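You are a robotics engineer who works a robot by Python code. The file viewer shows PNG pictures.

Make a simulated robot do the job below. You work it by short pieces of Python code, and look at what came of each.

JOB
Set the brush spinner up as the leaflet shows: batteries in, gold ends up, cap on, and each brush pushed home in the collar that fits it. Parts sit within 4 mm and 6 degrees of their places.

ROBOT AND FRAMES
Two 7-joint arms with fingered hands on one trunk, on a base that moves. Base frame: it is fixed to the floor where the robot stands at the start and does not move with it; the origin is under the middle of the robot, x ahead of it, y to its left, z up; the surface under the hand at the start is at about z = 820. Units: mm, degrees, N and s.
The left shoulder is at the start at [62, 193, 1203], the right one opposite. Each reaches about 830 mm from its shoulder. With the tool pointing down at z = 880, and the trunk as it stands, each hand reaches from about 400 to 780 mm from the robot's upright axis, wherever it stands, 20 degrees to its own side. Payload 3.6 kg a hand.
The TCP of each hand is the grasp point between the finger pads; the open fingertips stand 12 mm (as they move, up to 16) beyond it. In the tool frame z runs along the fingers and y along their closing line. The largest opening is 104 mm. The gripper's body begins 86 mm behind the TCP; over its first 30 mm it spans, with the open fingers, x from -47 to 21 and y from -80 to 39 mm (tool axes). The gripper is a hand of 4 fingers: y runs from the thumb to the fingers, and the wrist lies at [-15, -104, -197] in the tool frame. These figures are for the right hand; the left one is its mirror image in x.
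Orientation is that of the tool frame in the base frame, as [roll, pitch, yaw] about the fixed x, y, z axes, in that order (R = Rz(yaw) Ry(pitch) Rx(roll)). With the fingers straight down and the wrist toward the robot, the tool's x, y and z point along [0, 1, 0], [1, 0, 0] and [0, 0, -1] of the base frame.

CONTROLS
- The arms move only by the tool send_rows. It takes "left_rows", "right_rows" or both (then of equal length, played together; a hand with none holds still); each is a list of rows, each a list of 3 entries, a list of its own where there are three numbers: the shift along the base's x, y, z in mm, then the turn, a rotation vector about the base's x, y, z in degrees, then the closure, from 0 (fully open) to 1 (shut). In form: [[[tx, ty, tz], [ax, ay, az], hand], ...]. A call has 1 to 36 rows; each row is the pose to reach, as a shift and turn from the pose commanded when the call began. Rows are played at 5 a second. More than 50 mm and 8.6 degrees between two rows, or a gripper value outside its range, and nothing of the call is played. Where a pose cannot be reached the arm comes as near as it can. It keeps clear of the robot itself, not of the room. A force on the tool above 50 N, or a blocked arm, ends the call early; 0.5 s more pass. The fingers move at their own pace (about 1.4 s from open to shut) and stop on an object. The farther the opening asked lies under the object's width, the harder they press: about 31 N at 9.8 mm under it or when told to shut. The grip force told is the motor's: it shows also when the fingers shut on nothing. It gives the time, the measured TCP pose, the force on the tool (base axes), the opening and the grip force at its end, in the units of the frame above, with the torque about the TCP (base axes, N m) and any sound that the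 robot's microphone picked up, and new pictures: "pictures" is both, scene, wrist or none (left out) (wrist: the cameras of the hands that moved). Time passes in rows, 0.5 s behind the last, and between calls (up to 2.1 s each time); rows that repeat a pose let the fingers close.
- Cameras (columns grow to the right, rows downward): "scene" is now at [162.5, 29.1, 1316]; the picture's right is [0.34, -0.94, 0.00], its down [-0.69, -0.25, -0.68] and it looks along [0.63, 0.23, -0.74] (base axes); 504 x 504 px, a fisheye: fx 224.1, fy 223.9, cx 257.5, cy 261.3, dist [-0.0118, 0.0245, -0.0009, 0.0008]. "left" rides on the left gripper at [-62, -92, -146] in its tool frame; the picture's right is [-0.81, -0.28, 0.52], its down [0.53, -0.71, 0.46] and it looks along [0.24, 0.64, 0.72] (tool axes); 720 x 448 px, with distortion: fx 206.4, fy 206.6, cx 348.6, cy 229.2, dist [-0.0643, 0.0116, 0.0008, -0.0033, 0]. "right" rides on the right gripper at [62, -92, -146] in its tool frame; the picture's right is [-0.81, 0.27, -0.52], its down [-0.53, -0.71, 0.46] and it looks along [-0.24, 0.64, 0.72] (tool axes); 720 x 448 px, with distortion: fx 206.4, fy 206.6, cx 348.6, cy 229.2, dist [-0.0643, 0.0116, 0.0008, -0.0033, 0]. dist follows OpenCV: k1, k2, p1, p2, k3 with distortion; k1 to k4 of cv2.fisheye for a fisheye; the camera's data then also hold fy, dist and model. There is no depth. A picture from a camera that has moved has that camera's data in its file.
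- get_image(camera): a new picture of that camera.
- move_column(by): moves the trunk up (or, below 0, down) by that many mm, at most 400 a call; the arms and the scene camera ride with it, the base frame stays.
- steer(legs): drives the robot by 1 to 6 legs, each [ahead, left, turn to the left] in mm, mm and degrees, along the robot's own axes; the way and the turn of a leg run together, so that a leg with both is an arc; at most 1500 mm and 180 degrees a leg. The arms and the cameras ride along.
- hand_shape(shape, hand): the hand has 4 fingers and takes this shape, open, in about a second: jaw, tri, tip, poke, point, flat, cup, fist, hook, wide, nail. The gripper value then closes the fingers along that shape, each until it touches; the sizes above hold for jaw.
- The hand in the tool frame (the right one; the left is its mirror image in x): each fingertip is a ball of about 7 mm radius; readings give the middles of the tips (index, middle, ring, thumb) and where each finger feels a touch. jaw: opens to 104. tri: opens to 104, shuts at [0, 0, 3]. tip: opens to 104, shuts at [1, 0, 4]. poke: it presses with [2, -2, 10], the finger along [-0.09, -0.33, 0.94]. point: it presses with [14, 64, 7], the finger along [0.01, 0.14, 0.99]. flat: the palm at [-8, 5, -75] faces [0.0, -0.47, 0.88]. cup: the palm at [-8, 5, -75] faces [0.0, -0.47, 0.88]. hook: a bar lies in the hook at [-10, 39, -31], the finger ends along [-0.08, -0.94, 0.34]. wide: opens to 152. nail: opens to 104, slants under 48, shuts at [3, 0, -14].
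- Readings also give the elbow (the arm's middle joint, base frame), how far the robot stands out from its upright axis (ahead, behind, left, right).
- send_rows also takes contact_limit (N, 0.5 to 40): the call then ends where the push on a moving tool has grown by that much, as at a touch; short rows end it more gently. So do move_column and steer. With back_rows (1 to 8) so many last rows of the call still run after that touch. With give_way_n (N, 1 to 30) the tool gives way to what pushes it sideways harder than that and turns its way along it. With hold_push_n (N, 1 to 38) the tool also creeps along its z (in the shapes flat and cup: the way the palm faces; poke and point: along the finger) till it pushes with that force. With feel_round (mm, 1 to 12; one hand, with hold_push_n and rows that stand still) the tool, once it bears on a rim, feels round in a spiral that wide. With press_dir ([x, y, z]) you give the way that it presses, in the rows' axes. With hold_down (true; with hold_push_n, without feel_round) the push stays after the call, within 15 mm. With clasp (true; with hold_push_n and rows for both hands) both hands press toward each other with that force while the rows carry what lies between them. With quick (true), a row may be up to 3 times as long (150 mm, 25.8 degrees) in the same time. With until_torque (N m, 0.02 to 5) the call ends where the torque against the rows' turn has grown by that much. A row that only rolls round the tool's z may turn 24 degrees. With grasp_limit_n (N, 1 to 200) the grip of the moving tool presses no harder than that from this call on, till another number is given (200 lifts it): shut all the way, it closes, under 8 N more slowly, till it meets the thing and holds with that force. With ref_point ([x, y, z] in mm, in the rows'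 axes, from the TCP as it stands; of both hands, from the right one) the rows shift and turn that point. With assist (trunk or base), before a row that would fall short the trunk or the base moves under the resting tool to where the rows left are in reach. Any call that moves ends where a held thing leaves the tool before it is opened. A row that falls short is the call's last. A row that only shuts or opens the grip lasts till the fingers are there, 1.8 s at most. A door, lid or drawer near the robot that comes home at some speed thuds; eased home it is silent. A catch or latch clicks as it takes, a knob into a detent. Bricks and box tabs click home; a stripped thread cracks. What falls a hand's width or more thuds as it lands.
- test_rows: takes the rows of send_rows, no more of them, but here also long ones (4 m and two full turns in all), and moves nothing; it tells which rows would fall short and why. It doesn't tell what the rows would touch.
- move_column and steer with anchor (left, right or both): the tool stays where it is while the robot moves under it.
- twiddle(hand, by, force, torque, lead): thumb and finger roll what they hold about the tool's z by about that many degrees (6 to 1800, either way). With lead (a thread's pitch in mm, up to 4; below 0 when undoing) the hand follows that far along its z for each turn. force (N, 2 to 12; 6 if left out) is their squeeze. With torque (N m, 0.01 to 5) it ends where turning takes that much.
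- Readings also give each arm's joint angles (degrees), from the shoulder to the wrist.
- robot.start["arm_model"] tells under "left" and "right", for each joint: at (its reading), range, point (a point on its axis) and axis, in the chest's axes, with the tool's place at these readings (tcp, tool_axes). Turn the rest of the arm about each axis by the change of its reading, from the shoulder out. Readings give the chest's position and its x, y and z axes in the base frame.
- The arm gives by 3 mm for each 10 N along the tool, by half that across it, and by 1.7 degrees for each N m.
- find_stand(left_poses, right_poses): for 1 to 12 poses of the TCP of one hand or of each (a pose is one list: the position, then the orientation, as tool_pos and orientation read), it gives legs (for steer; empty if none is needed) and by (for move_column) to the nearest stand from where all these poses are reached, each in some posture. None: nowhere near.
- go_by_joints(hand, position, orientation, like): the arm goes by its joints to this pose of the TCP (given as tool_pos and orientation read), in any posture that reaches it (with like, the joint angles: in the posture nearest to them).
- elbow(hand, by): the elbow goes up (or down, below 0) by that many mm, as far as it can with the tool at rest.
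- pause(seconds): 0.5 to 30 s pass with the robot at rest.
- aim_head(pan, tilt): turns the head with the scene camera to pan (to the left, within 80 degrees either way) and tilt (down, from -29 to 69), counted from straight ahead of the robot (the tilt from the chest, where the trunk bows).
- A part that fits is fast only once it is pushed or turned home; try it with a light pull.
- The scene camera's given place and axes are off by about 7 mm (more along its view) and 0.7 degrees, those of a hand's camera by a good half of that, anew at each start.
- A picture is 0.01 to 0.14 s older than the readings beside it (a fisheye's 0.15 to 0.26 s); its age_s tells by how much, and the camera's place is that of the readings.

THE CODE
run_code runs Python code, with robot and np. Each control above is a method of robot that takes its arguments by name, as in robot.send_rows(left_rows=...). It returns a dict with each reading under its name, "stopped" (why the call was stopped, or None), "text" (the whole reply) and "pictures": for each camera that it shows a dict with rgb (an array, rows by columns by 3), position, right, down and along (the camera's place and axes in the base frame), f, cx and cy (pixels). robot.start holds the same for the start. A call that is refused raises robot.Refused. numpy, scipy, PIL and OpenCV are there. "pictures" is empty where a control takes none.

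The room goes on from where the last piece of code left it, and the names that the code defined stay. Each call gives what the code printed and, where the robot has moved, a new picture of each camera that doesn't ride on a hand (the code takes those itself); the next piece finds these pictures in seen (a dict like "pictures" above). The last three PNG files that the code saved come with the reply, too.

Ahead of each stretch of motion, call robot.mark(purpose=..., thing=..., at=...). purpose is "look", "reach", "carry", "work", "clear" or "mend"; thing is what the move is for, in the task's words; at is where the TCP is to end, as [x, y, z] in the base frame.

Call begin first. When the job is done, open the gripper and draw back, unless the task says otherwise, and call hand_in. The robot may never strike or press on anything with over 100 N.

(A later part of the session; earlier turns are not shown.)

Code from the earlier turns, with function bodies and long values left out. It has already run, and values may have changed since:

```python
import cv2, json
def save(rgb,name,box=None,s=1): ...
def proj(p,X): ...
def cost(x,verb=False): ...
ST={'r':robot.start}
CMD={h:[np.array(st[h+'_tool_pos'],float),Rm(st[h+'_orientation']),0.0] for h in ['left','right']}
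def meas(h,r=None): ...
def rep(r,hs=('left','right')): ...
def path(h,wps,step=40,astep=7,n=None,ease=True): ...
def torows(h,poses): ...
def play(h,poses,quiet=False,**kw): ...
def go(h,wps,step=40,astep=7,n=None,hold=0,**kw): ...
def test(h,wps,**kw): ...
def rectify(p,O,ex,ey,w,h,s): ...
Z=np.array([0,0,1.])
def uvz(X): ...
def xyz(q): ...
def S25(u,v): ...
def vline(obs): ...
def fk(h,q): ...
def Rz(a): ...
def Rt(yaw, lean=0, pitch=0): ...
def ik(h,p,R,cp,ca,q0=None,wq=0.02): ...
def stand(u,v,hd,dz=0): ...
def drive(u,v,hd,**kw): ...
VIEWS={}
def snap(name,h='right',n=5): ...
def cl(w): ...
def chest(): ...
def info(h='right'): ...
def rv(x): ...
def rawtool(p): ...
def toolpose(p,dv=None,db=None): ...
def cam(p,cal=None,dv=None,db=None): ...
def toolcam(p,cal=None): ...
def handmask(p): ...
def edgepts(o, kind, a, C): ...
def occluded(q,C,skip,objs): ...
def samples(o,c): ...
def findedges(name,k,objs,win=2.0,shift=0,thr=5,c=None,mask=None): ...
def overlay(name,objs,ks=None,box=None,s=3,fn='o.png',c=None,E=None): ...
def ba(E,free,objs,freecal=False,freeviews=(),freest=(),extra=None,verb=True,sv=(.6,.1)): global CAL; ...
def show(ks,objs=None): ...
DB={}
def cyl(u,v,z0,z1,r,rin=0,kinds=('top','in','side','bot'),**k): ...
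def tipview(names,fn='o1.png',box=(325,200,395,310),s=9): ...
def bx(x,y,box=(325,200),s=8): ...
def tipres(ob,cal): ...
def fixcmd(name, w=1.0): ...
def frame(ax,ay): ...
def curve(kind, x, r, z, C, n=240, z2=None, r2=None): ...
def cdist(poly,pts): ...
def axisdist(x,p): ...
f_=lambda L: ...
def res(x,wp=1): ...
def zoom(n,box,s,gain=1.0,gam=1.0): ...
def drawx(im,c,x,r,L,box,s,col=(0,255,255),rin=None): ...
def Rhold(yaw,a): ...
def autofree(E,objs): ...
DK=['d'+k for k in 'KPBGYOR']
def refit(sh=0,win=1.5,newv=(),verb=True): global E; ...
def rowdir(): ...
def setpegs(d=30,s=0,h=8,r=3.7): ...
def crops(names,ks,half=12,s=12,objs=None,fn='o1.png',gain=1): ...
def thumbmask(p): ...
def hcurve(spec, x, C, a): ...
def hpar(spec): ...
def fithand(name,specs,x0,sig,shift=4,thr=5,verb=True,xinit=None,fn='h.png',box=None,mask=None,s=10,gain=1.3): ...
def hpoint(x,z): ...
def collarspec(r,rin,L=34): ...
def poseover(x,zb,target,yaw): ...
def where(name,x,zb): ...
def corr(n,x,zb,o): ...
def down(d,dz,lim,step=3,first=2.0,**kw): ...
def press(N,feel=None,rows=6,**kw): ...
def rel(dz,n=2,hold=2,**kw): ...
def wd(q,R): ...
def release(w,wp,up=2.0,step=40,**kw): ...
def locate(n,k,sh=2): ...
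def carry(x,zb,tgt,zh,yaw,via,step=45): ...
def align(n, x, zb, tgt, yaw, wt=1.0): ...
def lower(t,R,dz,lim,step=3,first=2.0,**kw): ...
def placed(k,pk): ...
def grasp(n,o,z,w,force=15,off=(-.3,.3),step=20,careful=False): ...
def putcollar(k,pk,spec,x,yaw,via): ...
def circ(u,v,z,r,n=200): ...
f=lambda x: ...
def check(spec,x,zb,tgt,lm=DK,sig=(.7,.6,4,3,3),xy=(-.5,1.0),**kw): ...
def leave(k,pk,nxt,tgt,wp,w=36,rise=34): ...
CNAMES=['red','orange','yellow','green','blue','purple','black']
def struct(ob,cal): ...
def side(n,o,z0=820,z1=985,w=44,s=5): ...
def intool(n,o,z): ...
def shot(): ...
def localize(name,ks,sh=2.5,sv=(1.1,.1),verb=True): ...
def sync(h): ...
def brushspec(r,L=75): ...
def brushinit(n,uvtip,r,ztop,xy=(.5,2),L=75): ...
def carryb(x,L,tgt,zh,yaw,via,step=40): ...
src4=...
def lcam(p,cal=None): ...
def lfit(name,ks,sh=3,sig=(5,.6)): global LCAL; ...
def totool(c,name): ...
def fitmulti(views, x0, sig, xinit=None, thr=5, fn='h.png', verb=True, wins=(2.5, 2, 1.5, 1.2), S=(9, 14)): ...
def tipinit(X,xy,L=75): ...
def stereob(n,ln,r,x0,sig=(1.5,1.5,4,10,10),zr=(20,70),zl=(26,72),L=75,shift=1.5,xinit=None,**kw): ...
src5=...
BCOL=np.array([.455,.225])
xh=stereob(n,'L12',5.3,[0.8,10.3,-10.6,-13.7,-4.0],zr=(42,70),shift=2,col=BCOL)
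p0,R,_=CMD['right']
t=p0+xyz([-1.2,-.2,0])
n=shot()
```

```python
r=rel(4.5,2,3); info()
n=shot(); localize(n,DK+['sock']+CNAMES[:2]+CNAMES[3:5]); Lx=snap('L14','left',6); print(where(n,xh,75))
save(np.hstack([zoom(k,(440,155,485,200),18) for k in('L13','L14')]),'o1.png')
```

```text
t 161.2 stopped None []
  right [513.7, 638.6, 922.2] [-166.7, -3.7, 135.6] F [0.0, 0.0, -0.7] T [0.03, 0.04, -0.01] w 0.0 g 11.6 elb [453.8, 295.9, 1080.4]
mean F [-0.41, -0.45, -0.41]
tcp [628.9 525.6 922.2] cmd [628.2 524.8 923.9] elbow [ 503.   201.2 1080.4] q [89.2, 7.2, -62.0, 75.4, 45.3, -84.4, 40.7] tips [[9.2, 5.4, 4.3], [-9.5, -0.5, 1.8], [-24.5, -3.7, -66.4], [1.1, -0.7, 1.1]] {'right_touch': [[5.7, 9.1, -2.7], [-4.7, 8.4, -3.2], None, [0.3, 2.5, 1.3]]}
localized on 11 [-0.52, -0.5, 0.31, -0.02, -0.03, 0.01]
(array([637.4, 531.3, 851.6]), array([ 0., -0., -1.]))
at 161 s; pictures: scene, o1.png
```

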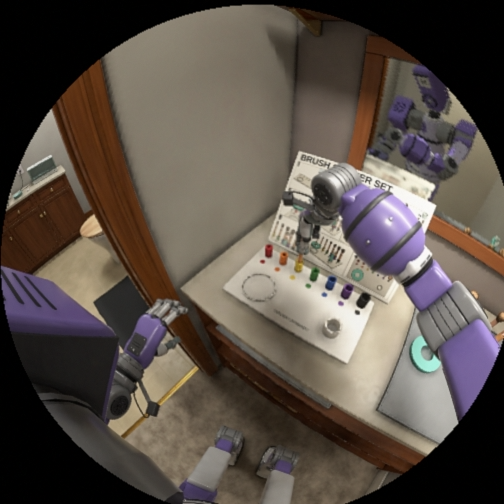

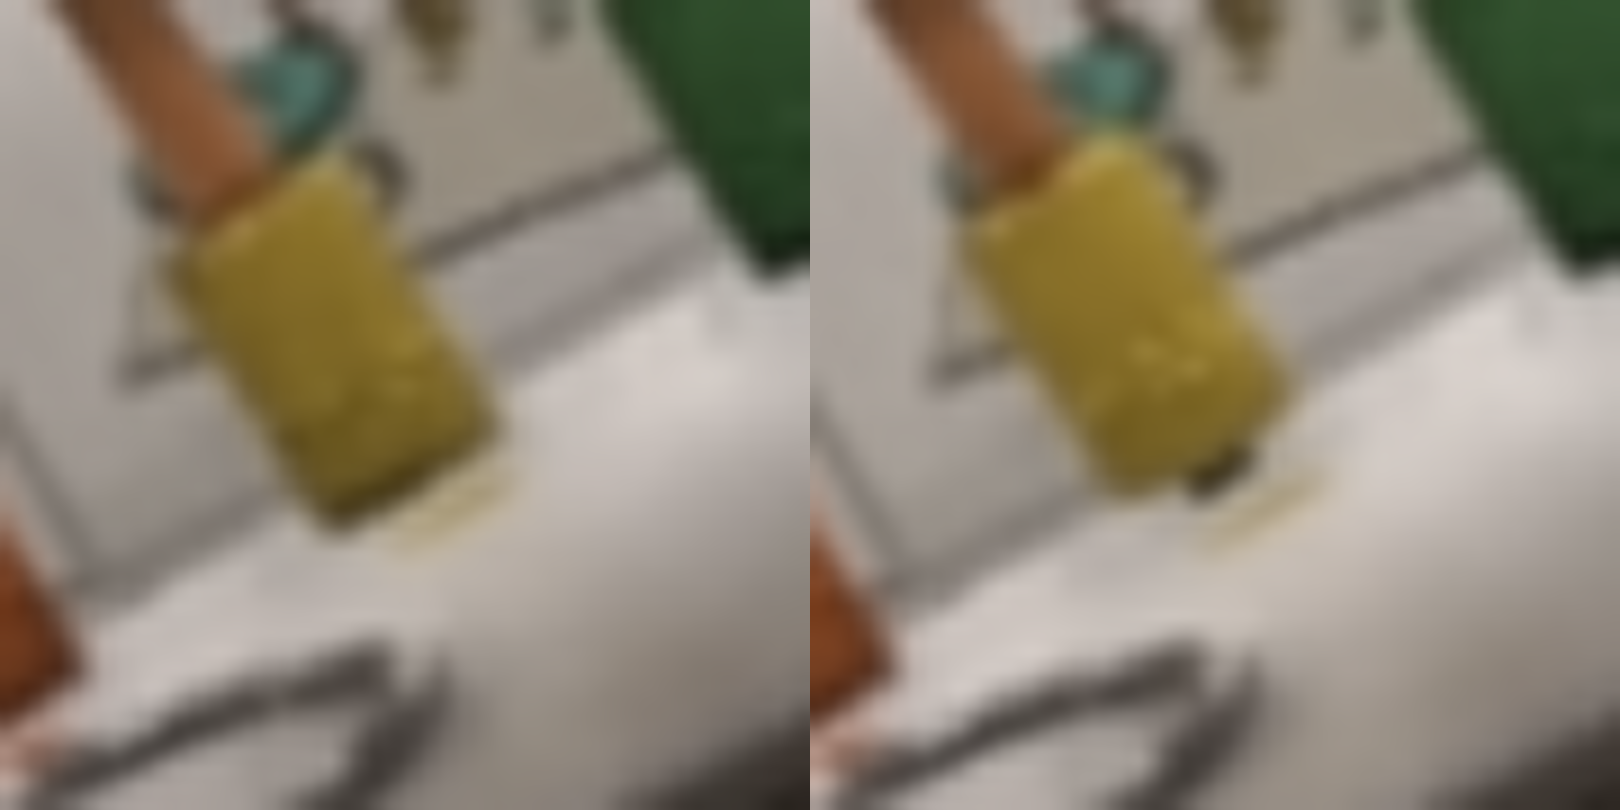

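```python
p0,R,c_=CMD['right']
r=play('right',[(p0-Z*z,R,c_) for z in (2,4,6,8,9.5,9.5,9.5)]); info(); print(r.get('right_mean force'))
p0=CMD['right'][0].copy()
robot.mark(purpose='clear',thing='brush in the yellow collar',at=list(p0))
r=play('right',[(p0-Z*z,R,cl(w)) for z,w in ((1,3.5),(2,7),(3,10.5),(4,14),(4,14),(4,14))]); info(); print(r.get('right_mean force'))
n=shot(); localize(n,DK+['sock']+CNAMES[:2]+CNAMES[3:5]); Lx=snap('L15','left',6)
save(np.hstack([zoom(n,(290,225,380,315),9,1.2,.85),zoom('L15',(410,115,500,205),9)]),'o1.png')
```

```text
t 162.7 stopped None []
  right [512.7, 638.6, 914.2] [-166.6, -3.7, 135.6] F [-0.7, 0.0, 2.9] T [0.0, -0.02, 0.0] w 0.0 g 16.4 elb [450.0, 296.5, 1078.1]
tcp [627.9 525.8 914.2] cmd [628.2 524.8 914.4] elbow [ 499.4  202.6 1078.1] q [88.4, 7.2, -62.2, 75.1, 44.8, -83.6, 40.6] tips [[9.7, 4.3, 2.4], [-11.5, -4.2, -0.3], [-24.5, -3.7, -66.4], [0.6, 0.7, 0.8]] {'right_touch': [[5.6, 10.6, -10.7], [-5.6, 10.6, -7.1], None, None]}
[-0.56, -0.65, 4.26]
t 164.4 stopped None []
  right [514.7, 636.3, 911.2] [-166.5, -3.6, 135.5] F [-0.2, -2.6, 5.9] T [-0.02, -0.04, -0.05] w 17.8 g 0.0 elb [451.8, 295.0, 1074.5]
tcp [629.4 523.1 911.2] cmd [628.2 524.8 910.4] elbow [ 500.8  200.8 1074.5] q [88.1, 7.3, -62.3, 75.0, 44.6, -83.3, 40.5] tips [[9.0, 17.2, 4.6], [-9.4, 15.4, 3.2], [-24.6, -7.0, -55.7], [0.4, -15.2, 2.9]] {'right_touch': [[5.9, 22.1, -1.7], [-5.5, 21.6, 2.4], None, None]}
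[-0.96, -2.06, 6.6]
localized on 11 [-1.3, 0.46, 0.75, -0.05, -0.05, 0.07]
at 164 s; pictures: scene, o1.png
```

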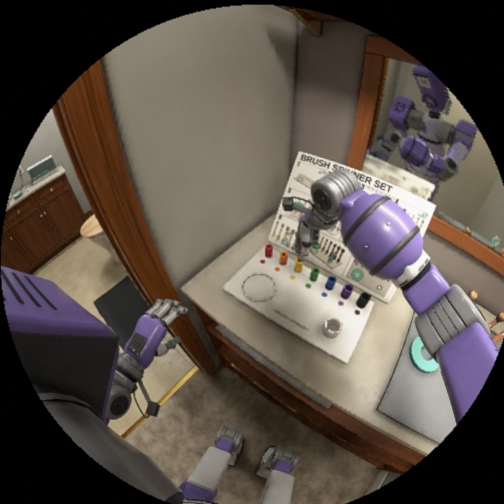

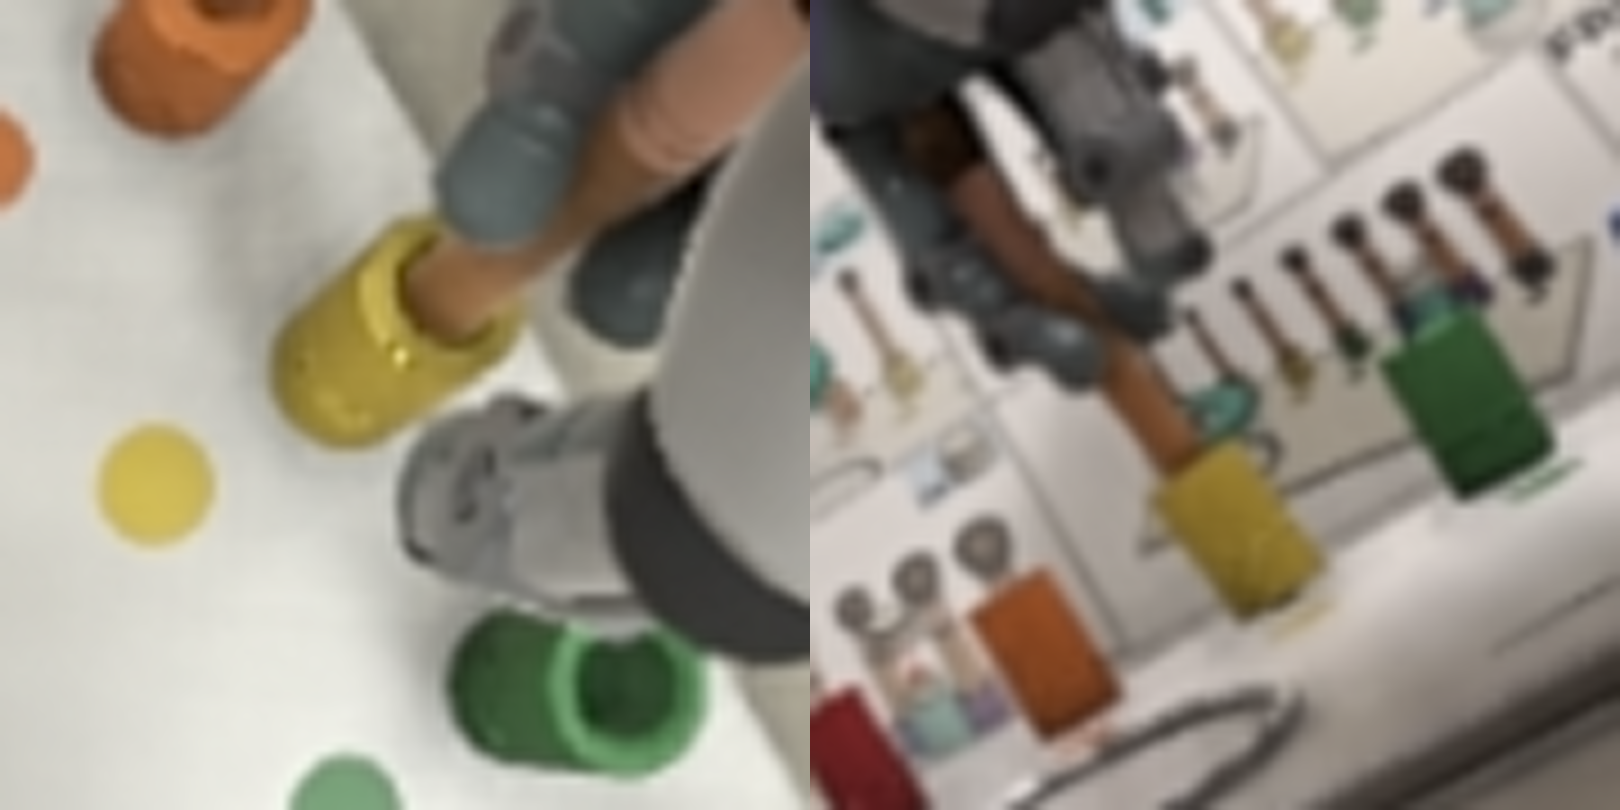

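```python
def tF(r): 
    f=np.array(r.get('right_mean force') or r['right_ft_force']); R=meas('right')[1]; y=R[:,1].copy(); y[2]=0; y/=np.linalg.norm(y); return np.round([f@np.cross(Z,y),f@y,f[2]],1)
p0,R,c_=CMD['right']; yh=R[:,1].copy(); yh[2]=0; yh/=np.linalg.norm(yh); xh_=np.cross(Z,yh)
d=yh*3.5-Z*3.5-xh_*1.0
r=play('right',[(p0+d*s,R,c_) for s in (.33,.66,1,1,1,1)]); info(); print('F x,y,z',tF(r))
n=shot(); Lx=snap('L16','left',6)
save(np.hstack([zoom(n,(290,225,380,315),9,1.2,.85),zoom('L16',(410,115,500,205),9)]),'o1.png')
```

```text
t 166.1 stopped None []
  right [516.6, 638.7, 910.6] [-167.0, -3.6, 135.6] F [1.5, -3.0, 10.2] T [-0.04, -0.19, -0.03] w 13.3 g 0.1 elb [451.3, 295.3, 1076.8]
tcp [631.7 525.1 910.6] cmd [631.6 526.  906.9] elbow [ 500.4  201.1 1076.8] q [88.3, 6.8, -62.3, 73.7, 44.3, -82.6, 40.0] tips [[9.3, 14.5, 4.5], [-9.0, 12.0, 3.1], [-24.6, -7.0, -55.7], [0.4, -15.2, 2.9]] {'right_touch': [[5.6, 19.1, -1.2], [-4.7, 18.0, 2.6], None, None]}
F x,y,z [-2.1 -0.9 10.7]
at 166 s; pictures: scene, o1.png
```

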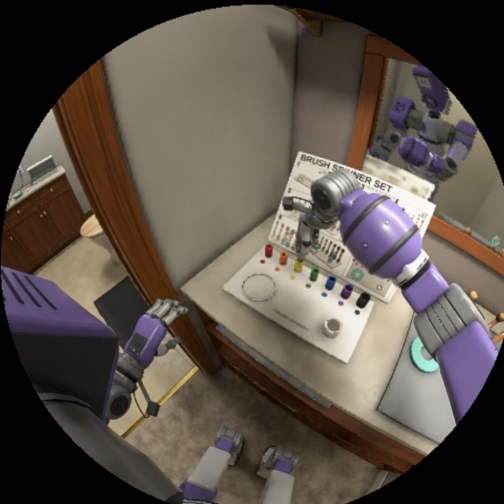

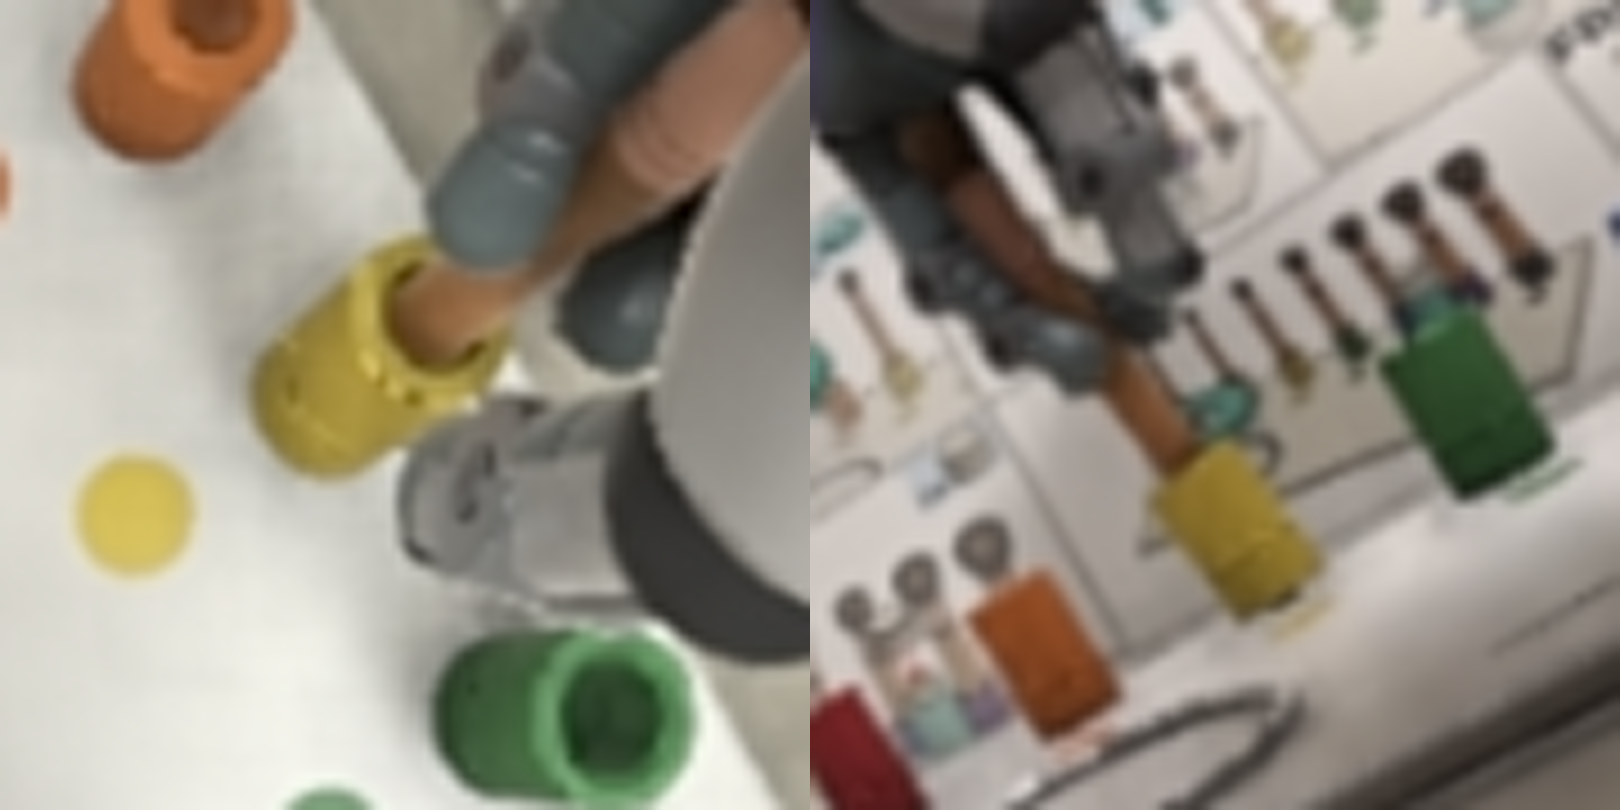

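```python
def ease(dy,dz,dx=0,w=None,ln='Lx',rows=(.33,.66,1,1,1,1)):
    p0,R,c_=CMD['right']; d=yh*dy+Z*dz+xh_*dx; c2=c_ if w is None else cl(w)
    r=play('right',[(p0+d*s,R,c2) for s in rows]); info(); print('F x,y,z',tF(r))
    n=shot(); snap(ln,'left',6)
    save(np.hstack([zoom(n,(290,225,380,315),9,1.2,.85),zoom(ln,(410,115,500,205),9)]),'o1.png'); return n
n=ease(3,-2,-.7)
```

```text
t 167.8 stopped None []
  right [519.0, 640.3, 910.1] [-166.6, -3.4, 135.7] F [0.3, -4.3, 12.2] T [-0.23, -0.1, -0.02] w 14.0 g 0.0 elb [451.2, 300.4, 1075.5]
tcp [634.4 526.2 910.1] cmd [634.5 527.1 904.9] elbow [ 501.3  206.2 1075.5] q [88.6, 6.2, -62.2, 72.2, 44.6, -82.3, 39.2] tips [[8.3, 14.1, 3.8], [-9.0, 12.0, 3.1], [-24.6, -7.0, -55.7], [0.4, -15.2, 2.9]] {'right_touch': [[6.2, 16.9, 0.0], [-5.1, 18.2, 3.4], None, None]}
F x,y,z [-2.4 -3.4 12.5]
at 168 s; pictures: scene, o1.png
```

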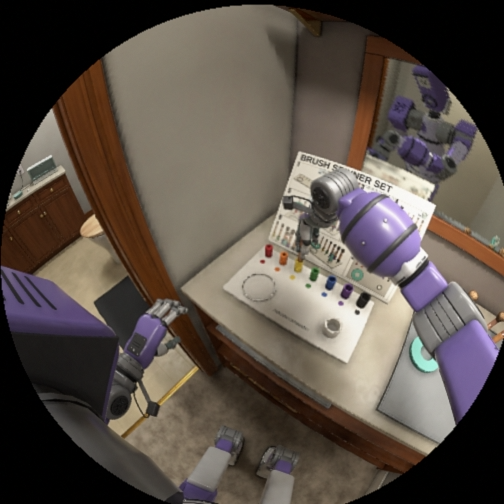

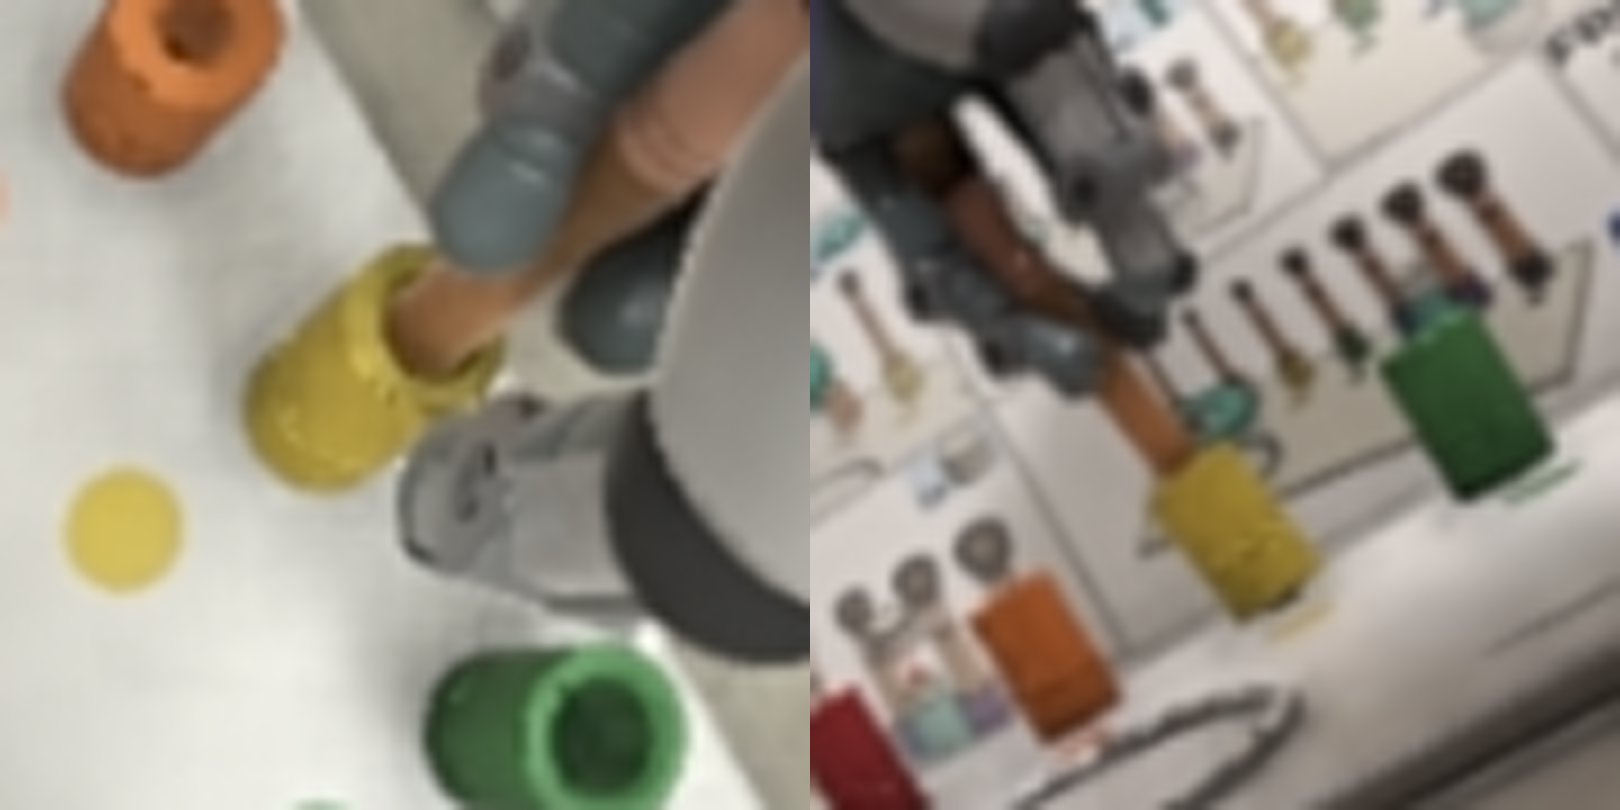

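```python
def ease2(dy,dz,dx=0,ang=0,w=None,ln='Lx',rows=(.25,.5,.75,1,1,1,1),piv=(0,18,0)):
    p0,R,c_=CMD['right']; d=yh*dy+Z*dz+xh_*dx; c2=c_ if w is None else cl(w); pv=p0+R@np.array(piv,float); ps=[]
    for s in rows:
        Q=rv(xh_*ang*s); ps.append((pv+Q@(p0-pv)+d*s,Q@R,c_+(c2-c_)*s))
    r=play('right',ps); info(); T=np.array(r['right_ft_torque']); print('F x,y,z',tF(r),'Tx',round(T@xh_,3),'Ty',round(T@yh,3))
    n=shot(); snap(ln,'left',6)
    save(np.hstack([zoom(n,(290,215,390,315),8,1.2,.85),zoom(ln,(400,105,500,205),8)]),'o1.png'); return n
print('upper part moves along y by',(rv(xh_*-5)@(Z*50))@yh, 'Tx before',np.array(ST['r']['right_ft_torque'])@xh_)
n=ease2(1.0,0.5,-1,-5)
```

```text
upper part moves along y by -4.357787137382908 Tx before 0.09789574567851048
t 169.7 stopped None []
  right [519.4, 638.8, 907.8] [-171.0, -3.4, 135.7] F [-4.6, -9.7, 12.7] T [-0.52, 0.1, -0.03] w 13.5 g 0.1 elb [450.9, 285.4, 1068.3]
tcp [634.5 524.6 907.8] cmd [635.7 526.7 903.9] elbow [ 498.1  191.5 1068.3] q [86.6, 8.8, -62.8, 78.0, 41.0, -80.4, 41.8] tips [[8.8, 12.3, 4.4], [-9.0, 12.0, 3.1], [-24.6, -7.0, -55.7], [0.4, -15.2, 2.9]] {'right_touch': [[6.3, 17.3, 3.2], [-4.3, 18.3, 4.7], None, None]}
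F x,y,z [-3.2 -9.4 14.1] Tx 0.446 Ty -0.286
at 171 s; pictures: scene, o1.png
```

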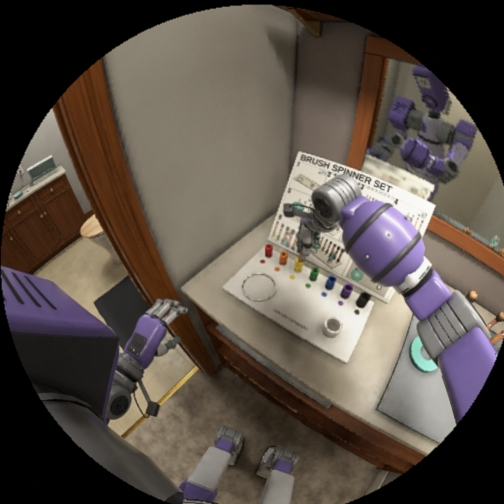

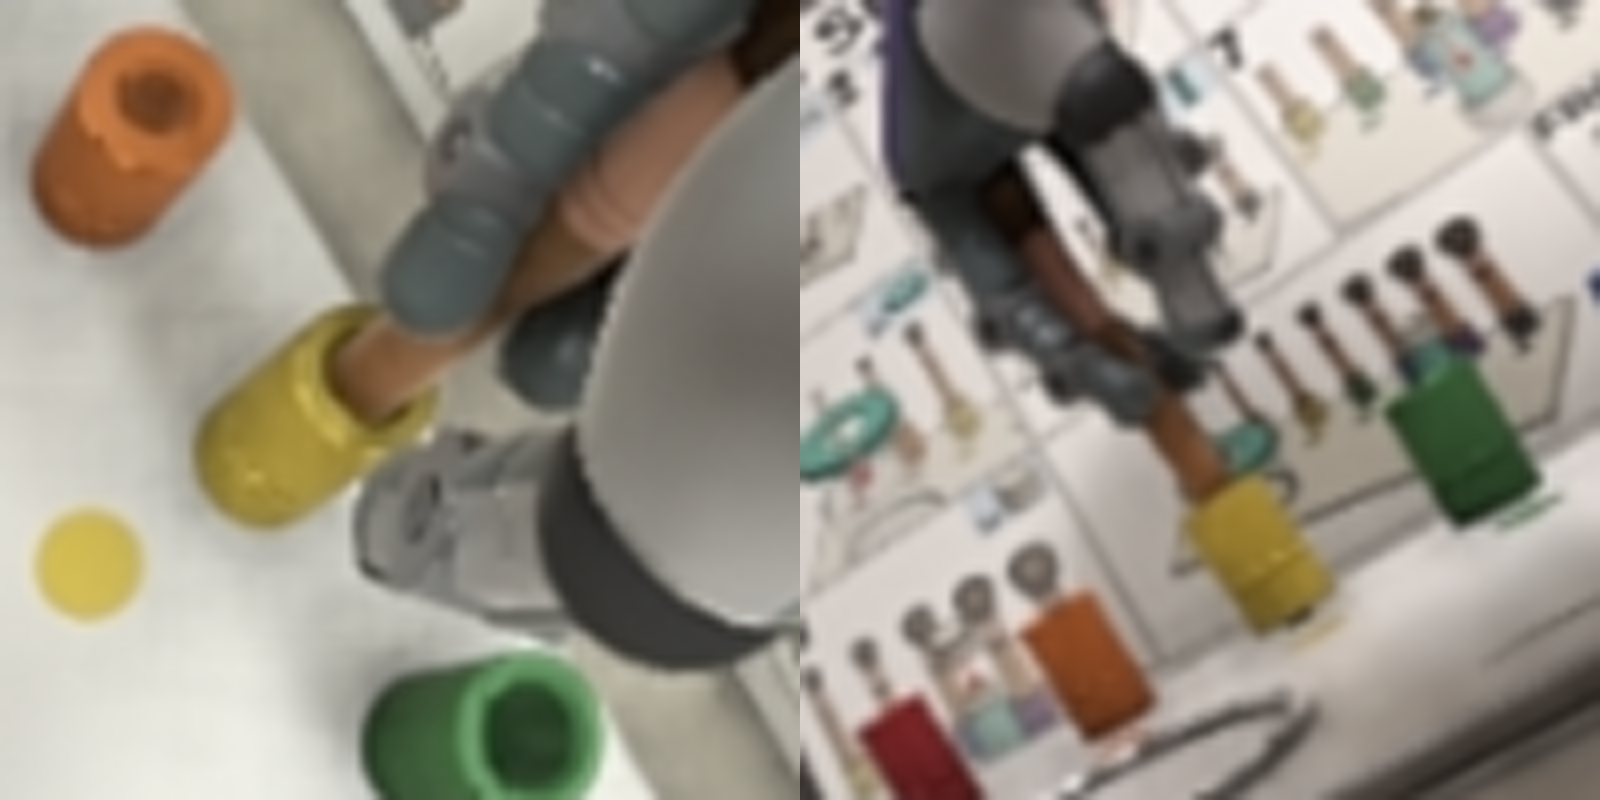

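```python
import inspect
n=shot(); snap('Lx','left',6)
print(n)
save(zoom(n,(220,120,460,360),4,1.2,.85),'o1.png')
save(zoom('Lx',(360,40,540,220),5,1.1,.9),'o2.png')
sc=robot.get_image(camera='scene')
print(type(sc), sc.keys() if isinstance(sc,dict) else '')
p=sc['pictures']['scene'] if 'pictures' in sc else sc
save(cv2.resize(p['rgb'],None,fx=2,fy=2,interpolation=cv2.INTER_CUBIC),'o3.png')
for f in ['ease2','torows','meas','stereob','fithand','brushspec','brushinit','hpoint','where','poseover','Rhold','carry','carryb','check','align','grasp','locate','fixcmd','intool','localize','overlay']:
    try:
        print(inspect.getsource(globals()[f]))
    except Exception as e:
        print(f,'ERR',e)
```

```text
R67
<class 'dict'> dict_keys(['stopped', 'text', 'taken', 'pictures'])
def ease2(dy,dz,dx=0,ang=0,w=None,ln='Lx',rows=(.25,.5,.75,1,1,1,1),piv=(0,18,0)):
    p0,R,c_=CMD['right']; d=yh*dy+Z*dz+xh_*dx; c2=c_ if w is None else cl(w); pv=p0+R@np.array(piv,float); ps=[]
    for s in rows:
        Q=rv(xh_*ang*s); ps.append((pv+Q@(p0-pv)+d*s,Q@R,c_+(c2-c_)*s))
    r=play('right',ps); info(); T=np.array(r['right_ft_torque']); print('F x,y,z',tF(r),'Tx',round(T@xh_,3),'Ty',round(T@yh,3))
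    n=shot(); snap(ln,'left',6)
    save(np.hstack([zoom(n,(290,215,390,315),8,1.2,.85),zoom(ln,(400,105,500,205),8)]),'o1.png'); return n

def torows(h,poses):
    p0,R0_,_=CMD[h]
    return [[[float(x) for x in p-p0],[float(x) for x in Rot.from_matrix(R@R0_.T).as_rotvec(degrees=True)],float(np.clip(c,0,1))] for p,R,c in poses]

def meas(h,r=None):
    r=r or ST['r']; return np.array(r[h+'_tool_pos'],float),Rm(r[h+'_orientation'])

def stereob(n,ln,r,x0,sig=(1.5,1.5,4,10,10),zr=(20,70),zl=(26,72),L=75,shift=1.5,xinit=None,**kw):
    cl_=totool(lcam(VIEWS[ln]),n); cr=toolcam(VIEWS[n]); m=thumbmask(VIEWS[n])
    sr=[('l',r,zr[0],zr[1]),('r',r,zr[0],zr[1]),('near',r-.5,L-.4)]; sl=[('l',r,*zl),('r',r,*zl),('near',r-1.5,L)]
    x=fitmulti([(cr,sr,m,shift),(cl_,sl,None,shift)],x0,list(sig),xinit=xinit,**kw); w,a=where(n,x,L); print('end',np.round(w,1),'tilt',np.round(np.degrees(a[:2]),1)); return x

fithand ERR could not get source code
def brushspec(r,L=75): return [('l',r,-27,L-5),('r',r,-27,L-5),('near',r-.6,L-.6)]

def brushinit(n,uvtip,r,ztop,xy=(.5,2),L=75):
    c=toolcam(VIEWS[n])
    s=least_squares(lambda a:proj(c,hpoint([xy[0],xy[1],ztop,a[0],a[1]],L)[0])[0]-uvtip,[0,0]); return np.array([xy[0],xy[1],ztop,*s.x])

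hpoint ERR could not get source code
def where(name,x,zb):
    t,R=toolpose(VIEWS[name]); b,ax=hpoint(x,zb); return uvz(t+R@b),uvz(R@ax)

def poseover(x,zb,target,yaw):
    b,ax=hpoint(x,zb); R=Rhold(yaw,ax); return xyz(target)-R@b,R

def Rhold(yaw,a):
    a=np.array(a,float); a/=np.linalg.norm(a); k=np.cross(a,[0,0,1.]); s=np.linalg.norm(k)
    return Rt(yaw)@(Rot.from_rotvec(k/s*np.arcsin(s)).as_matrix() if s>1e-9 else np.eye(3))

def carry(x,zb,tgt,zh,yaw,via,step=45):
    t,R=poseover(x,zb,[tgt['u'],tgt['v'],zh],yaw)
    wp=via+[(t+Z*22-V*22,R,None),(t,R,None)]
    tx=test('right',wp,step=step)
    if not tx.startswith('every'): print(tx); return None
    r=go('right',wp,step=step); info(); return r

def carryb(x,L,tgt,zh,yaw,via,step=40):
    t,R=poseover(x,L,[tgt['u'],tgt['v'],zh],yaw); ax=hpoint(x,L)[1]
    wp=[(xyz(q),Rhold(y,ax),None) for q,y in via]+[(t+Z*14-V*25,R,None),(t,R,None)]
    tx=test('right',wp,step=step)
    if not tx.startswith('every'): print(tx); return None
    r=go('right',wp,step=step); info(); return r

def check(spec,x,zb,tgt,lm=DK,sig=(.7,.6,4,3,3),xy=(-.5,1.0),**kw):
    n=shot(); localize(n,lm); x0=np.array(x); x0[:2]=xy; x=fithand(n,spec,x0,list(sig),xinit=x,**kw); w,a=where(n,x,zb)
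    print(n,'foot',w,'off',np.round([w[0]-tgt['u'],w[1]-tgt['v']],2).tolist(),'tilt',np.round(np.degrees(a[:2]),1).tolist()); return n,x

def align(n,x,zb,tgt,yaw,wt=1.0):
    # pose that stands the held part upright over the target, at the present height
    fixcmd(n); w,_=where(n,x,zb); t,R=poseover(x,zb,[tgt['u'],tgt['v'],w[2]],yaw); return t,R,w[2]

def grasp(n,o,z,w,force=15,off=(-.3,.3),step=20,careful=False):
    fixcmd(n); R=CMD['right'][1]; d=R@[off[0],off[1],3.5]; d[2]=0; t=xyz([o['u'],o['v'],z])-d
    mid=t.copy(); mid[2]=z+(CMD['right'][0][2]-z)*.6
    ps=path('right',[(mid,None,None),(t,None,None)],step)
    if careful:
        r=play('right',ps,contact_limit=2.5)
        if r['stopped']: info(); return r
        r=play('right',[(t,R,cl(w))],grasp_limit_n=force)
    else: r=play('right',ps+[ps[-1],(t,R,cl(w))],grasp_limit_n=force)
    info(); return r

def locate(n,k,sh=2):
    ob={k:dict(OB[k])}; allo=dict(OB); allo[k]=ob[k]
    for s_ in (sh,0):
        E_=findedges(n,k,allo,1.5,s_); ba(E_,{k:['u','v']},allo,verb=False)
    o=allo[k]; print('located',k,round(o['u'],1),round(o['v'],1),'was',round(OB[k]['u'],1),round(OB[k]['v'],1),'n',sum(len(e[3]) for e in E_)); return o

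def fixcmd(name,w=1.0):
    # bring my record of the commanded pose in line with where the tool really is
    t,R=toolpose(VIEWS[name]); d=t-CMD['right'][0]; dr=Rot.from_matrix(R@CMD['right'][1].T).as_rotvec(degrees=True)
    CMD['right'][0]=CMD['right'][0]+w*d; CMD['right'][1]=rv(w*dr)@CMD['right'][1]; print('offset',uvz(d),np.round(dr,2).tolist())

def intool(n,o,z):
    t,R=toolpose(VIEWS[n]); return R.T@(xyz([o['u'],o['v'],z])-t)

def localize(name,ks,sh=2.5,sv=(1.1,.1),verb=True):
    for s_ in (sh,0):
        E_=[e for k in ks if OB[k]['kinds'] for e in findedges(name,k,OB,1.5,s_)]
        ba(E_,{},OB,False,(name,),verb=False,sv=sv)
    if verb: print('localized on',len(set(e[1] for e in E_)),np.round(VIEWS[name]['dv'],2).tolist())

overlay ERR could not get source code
at 172 s; pictures: o1.png, o2.png, o3.png
```

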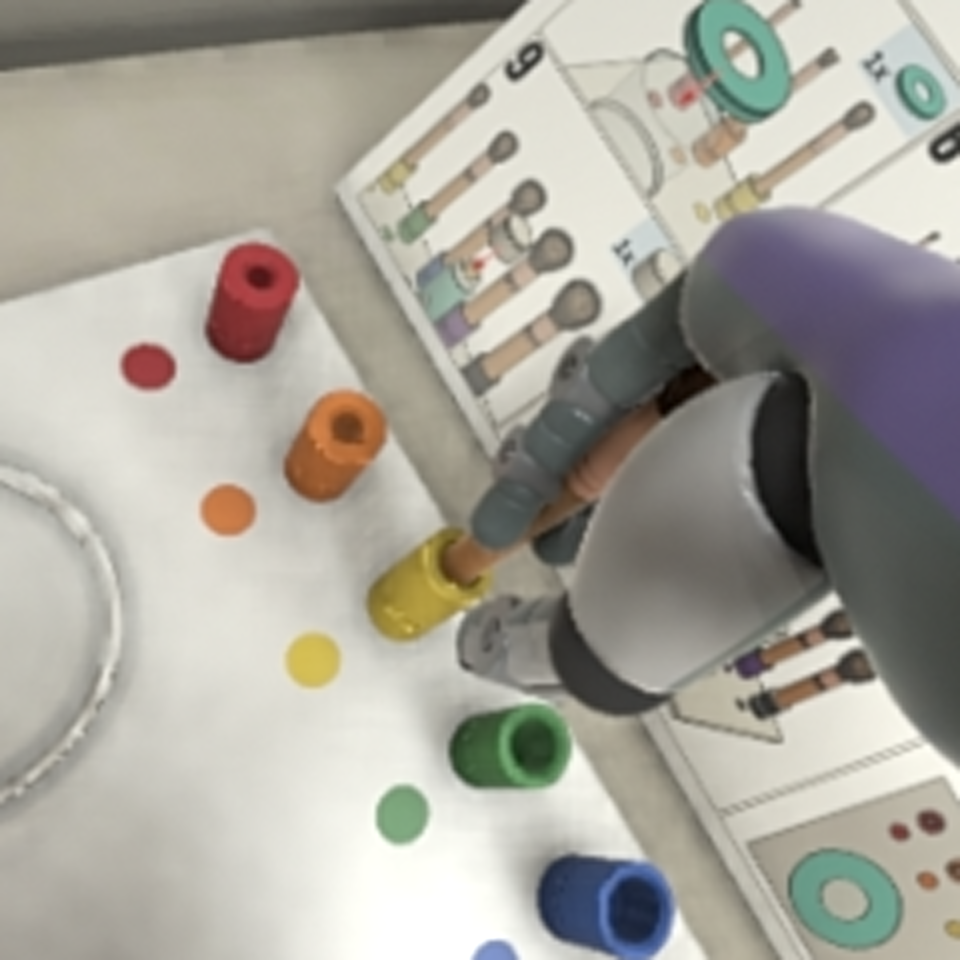

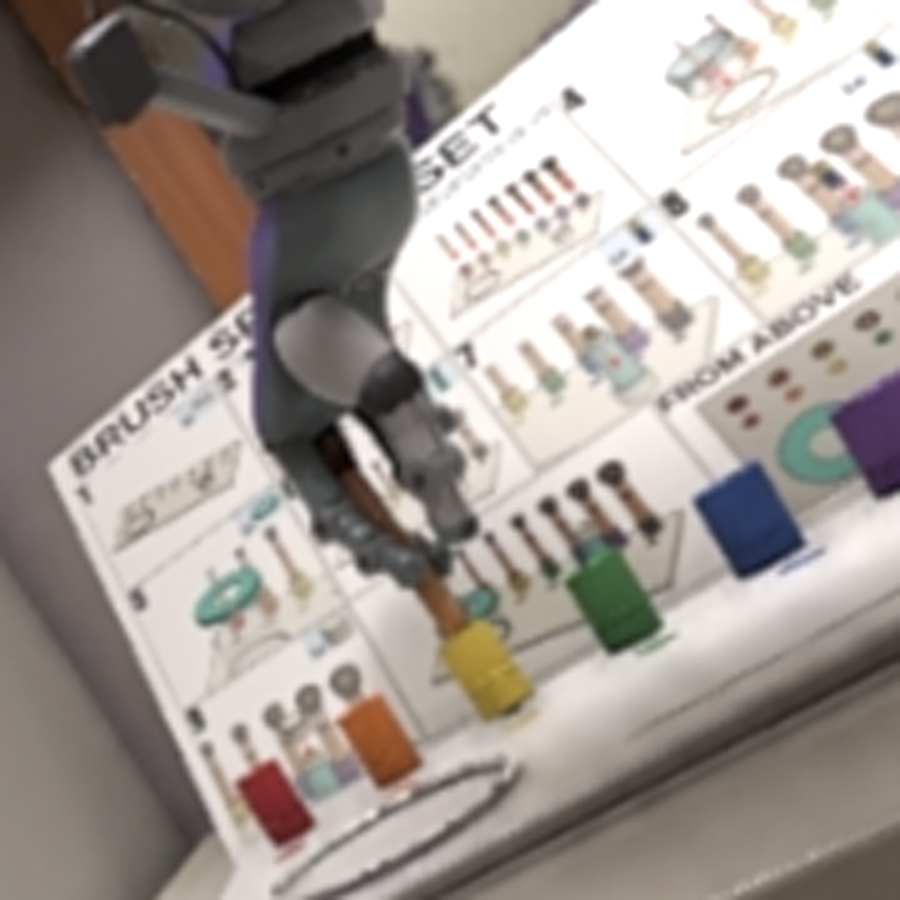

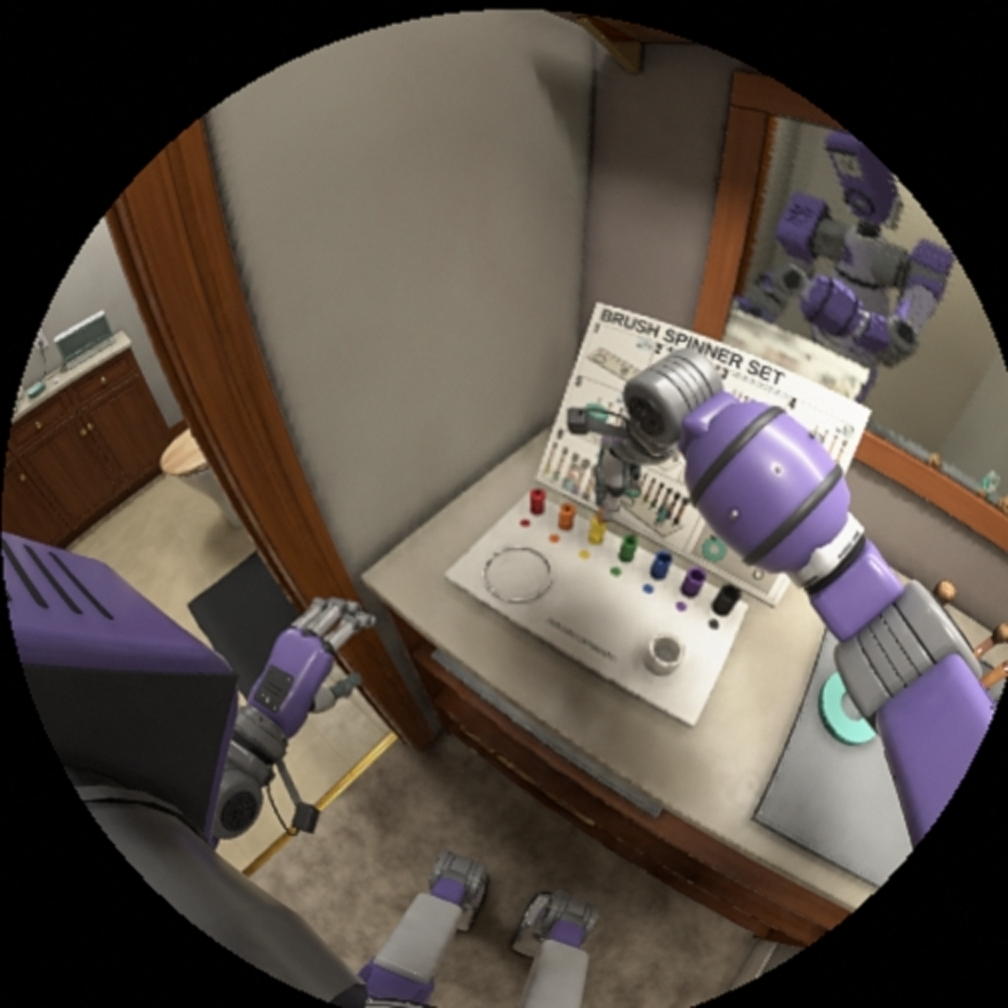

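```python
def st(ln='Lx'):
    r=ST['r']; info(); T=np.array(r['right_ft_torque']); print('F x,y,z',tF(r),'Tx',round(T@xh_,3),'Ty',round(T@yh,3))
    n=shot(); snap(ln,'left',6)
    save(np.hstack([zoom(n,(290,215,390,315),8,1.2,.85),zoom(ln,(400,105,500,205),8)]),'o1.png'); return n
robot.mark(purpose='mend',thing='yellow brush wedged between two fingers',at=CMD['right'][0].tolist())
r=robot.pause(seconds=3); rep(r,('right',)); n=st()
```

```text
t 175.3 stopped None []
  right [522.1, 637.7, 909.1] [-171.2, -2.9, 135.9] F [0.2, -10.1, 14.3] T [-0.47, -0.17, 0.02] w 14.1 g 0.0 elb [456.3, 286.7, 1067.0]
tcp [636.9 523.  909.1] cmd [635.7 526.7 903.9] elbow [ 503.6  191.7 1067. ] q [86.7, 8.9, -62.9, 78.1, 40.6, -80.2, 41.8] tips [[7.8, 11.9, 2.4], [-9.2, 16.9, 4.9], [-24.6, -7.0, -55.7], [0.4, -15.2, 2.9]] {'right_touch': [[6.4, 17.6, 6.1], [-4.2, 18.7, 7.5], None, None]}
F x,y,z [-7.4 -7.7 14.2] Tx 0.224 Ty -0.447
at 175 s; pictures: scene, o1.png
```

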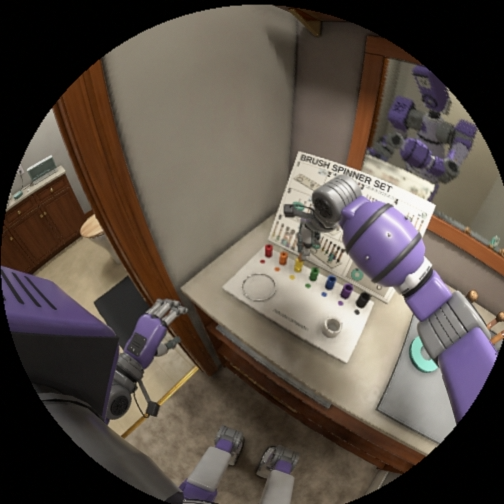

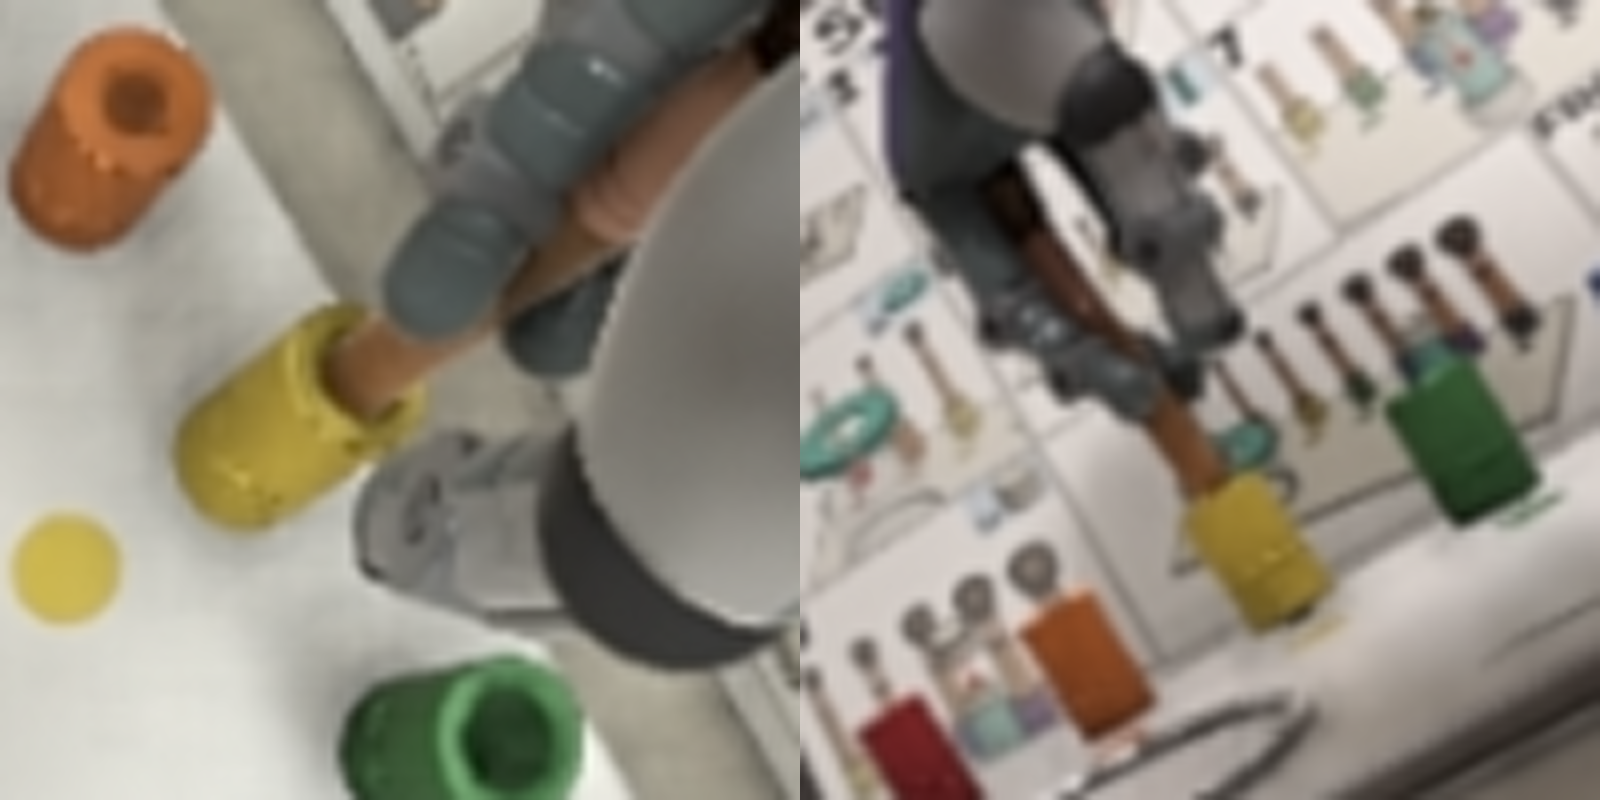

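```python
r=robot.pause(seconds=2.5); rep(r,('right',)); n=st()
```

```text
t 177.8 stopped None []
  right [520.8, 638.9, 908.2] [-171.3, -3.1, 136.0] F [-1.6, -8.0, 12.9] T [-0.39, 0.01, 0.05] w 14.3 g 0.0 elb [449.0, 286.5, 1067.2]
tcp [635.9 524.5 908.2] cmd [635.7 526.7 903.9] elbow [ 496.4  193.  1067.2] q [86.6, 8.9, -62.8, 78.1, 40.8, -80.1, 41.7] tips [[9.2, 13.0, 4.2], [-8.5, 13.5, 4.6], [-24.6, -7.0, -55.7], [0.4, -15.2, 2.9]] {'right_touch': [[6.0, 16.8, 8.7], [-4.8, 17.5, 7.1], None, None]}
F x,y,z [-6.  -6.9 13.3] Tx 0.29 Ty -0.261
at 179 s; pictures: scene, o1.png
```

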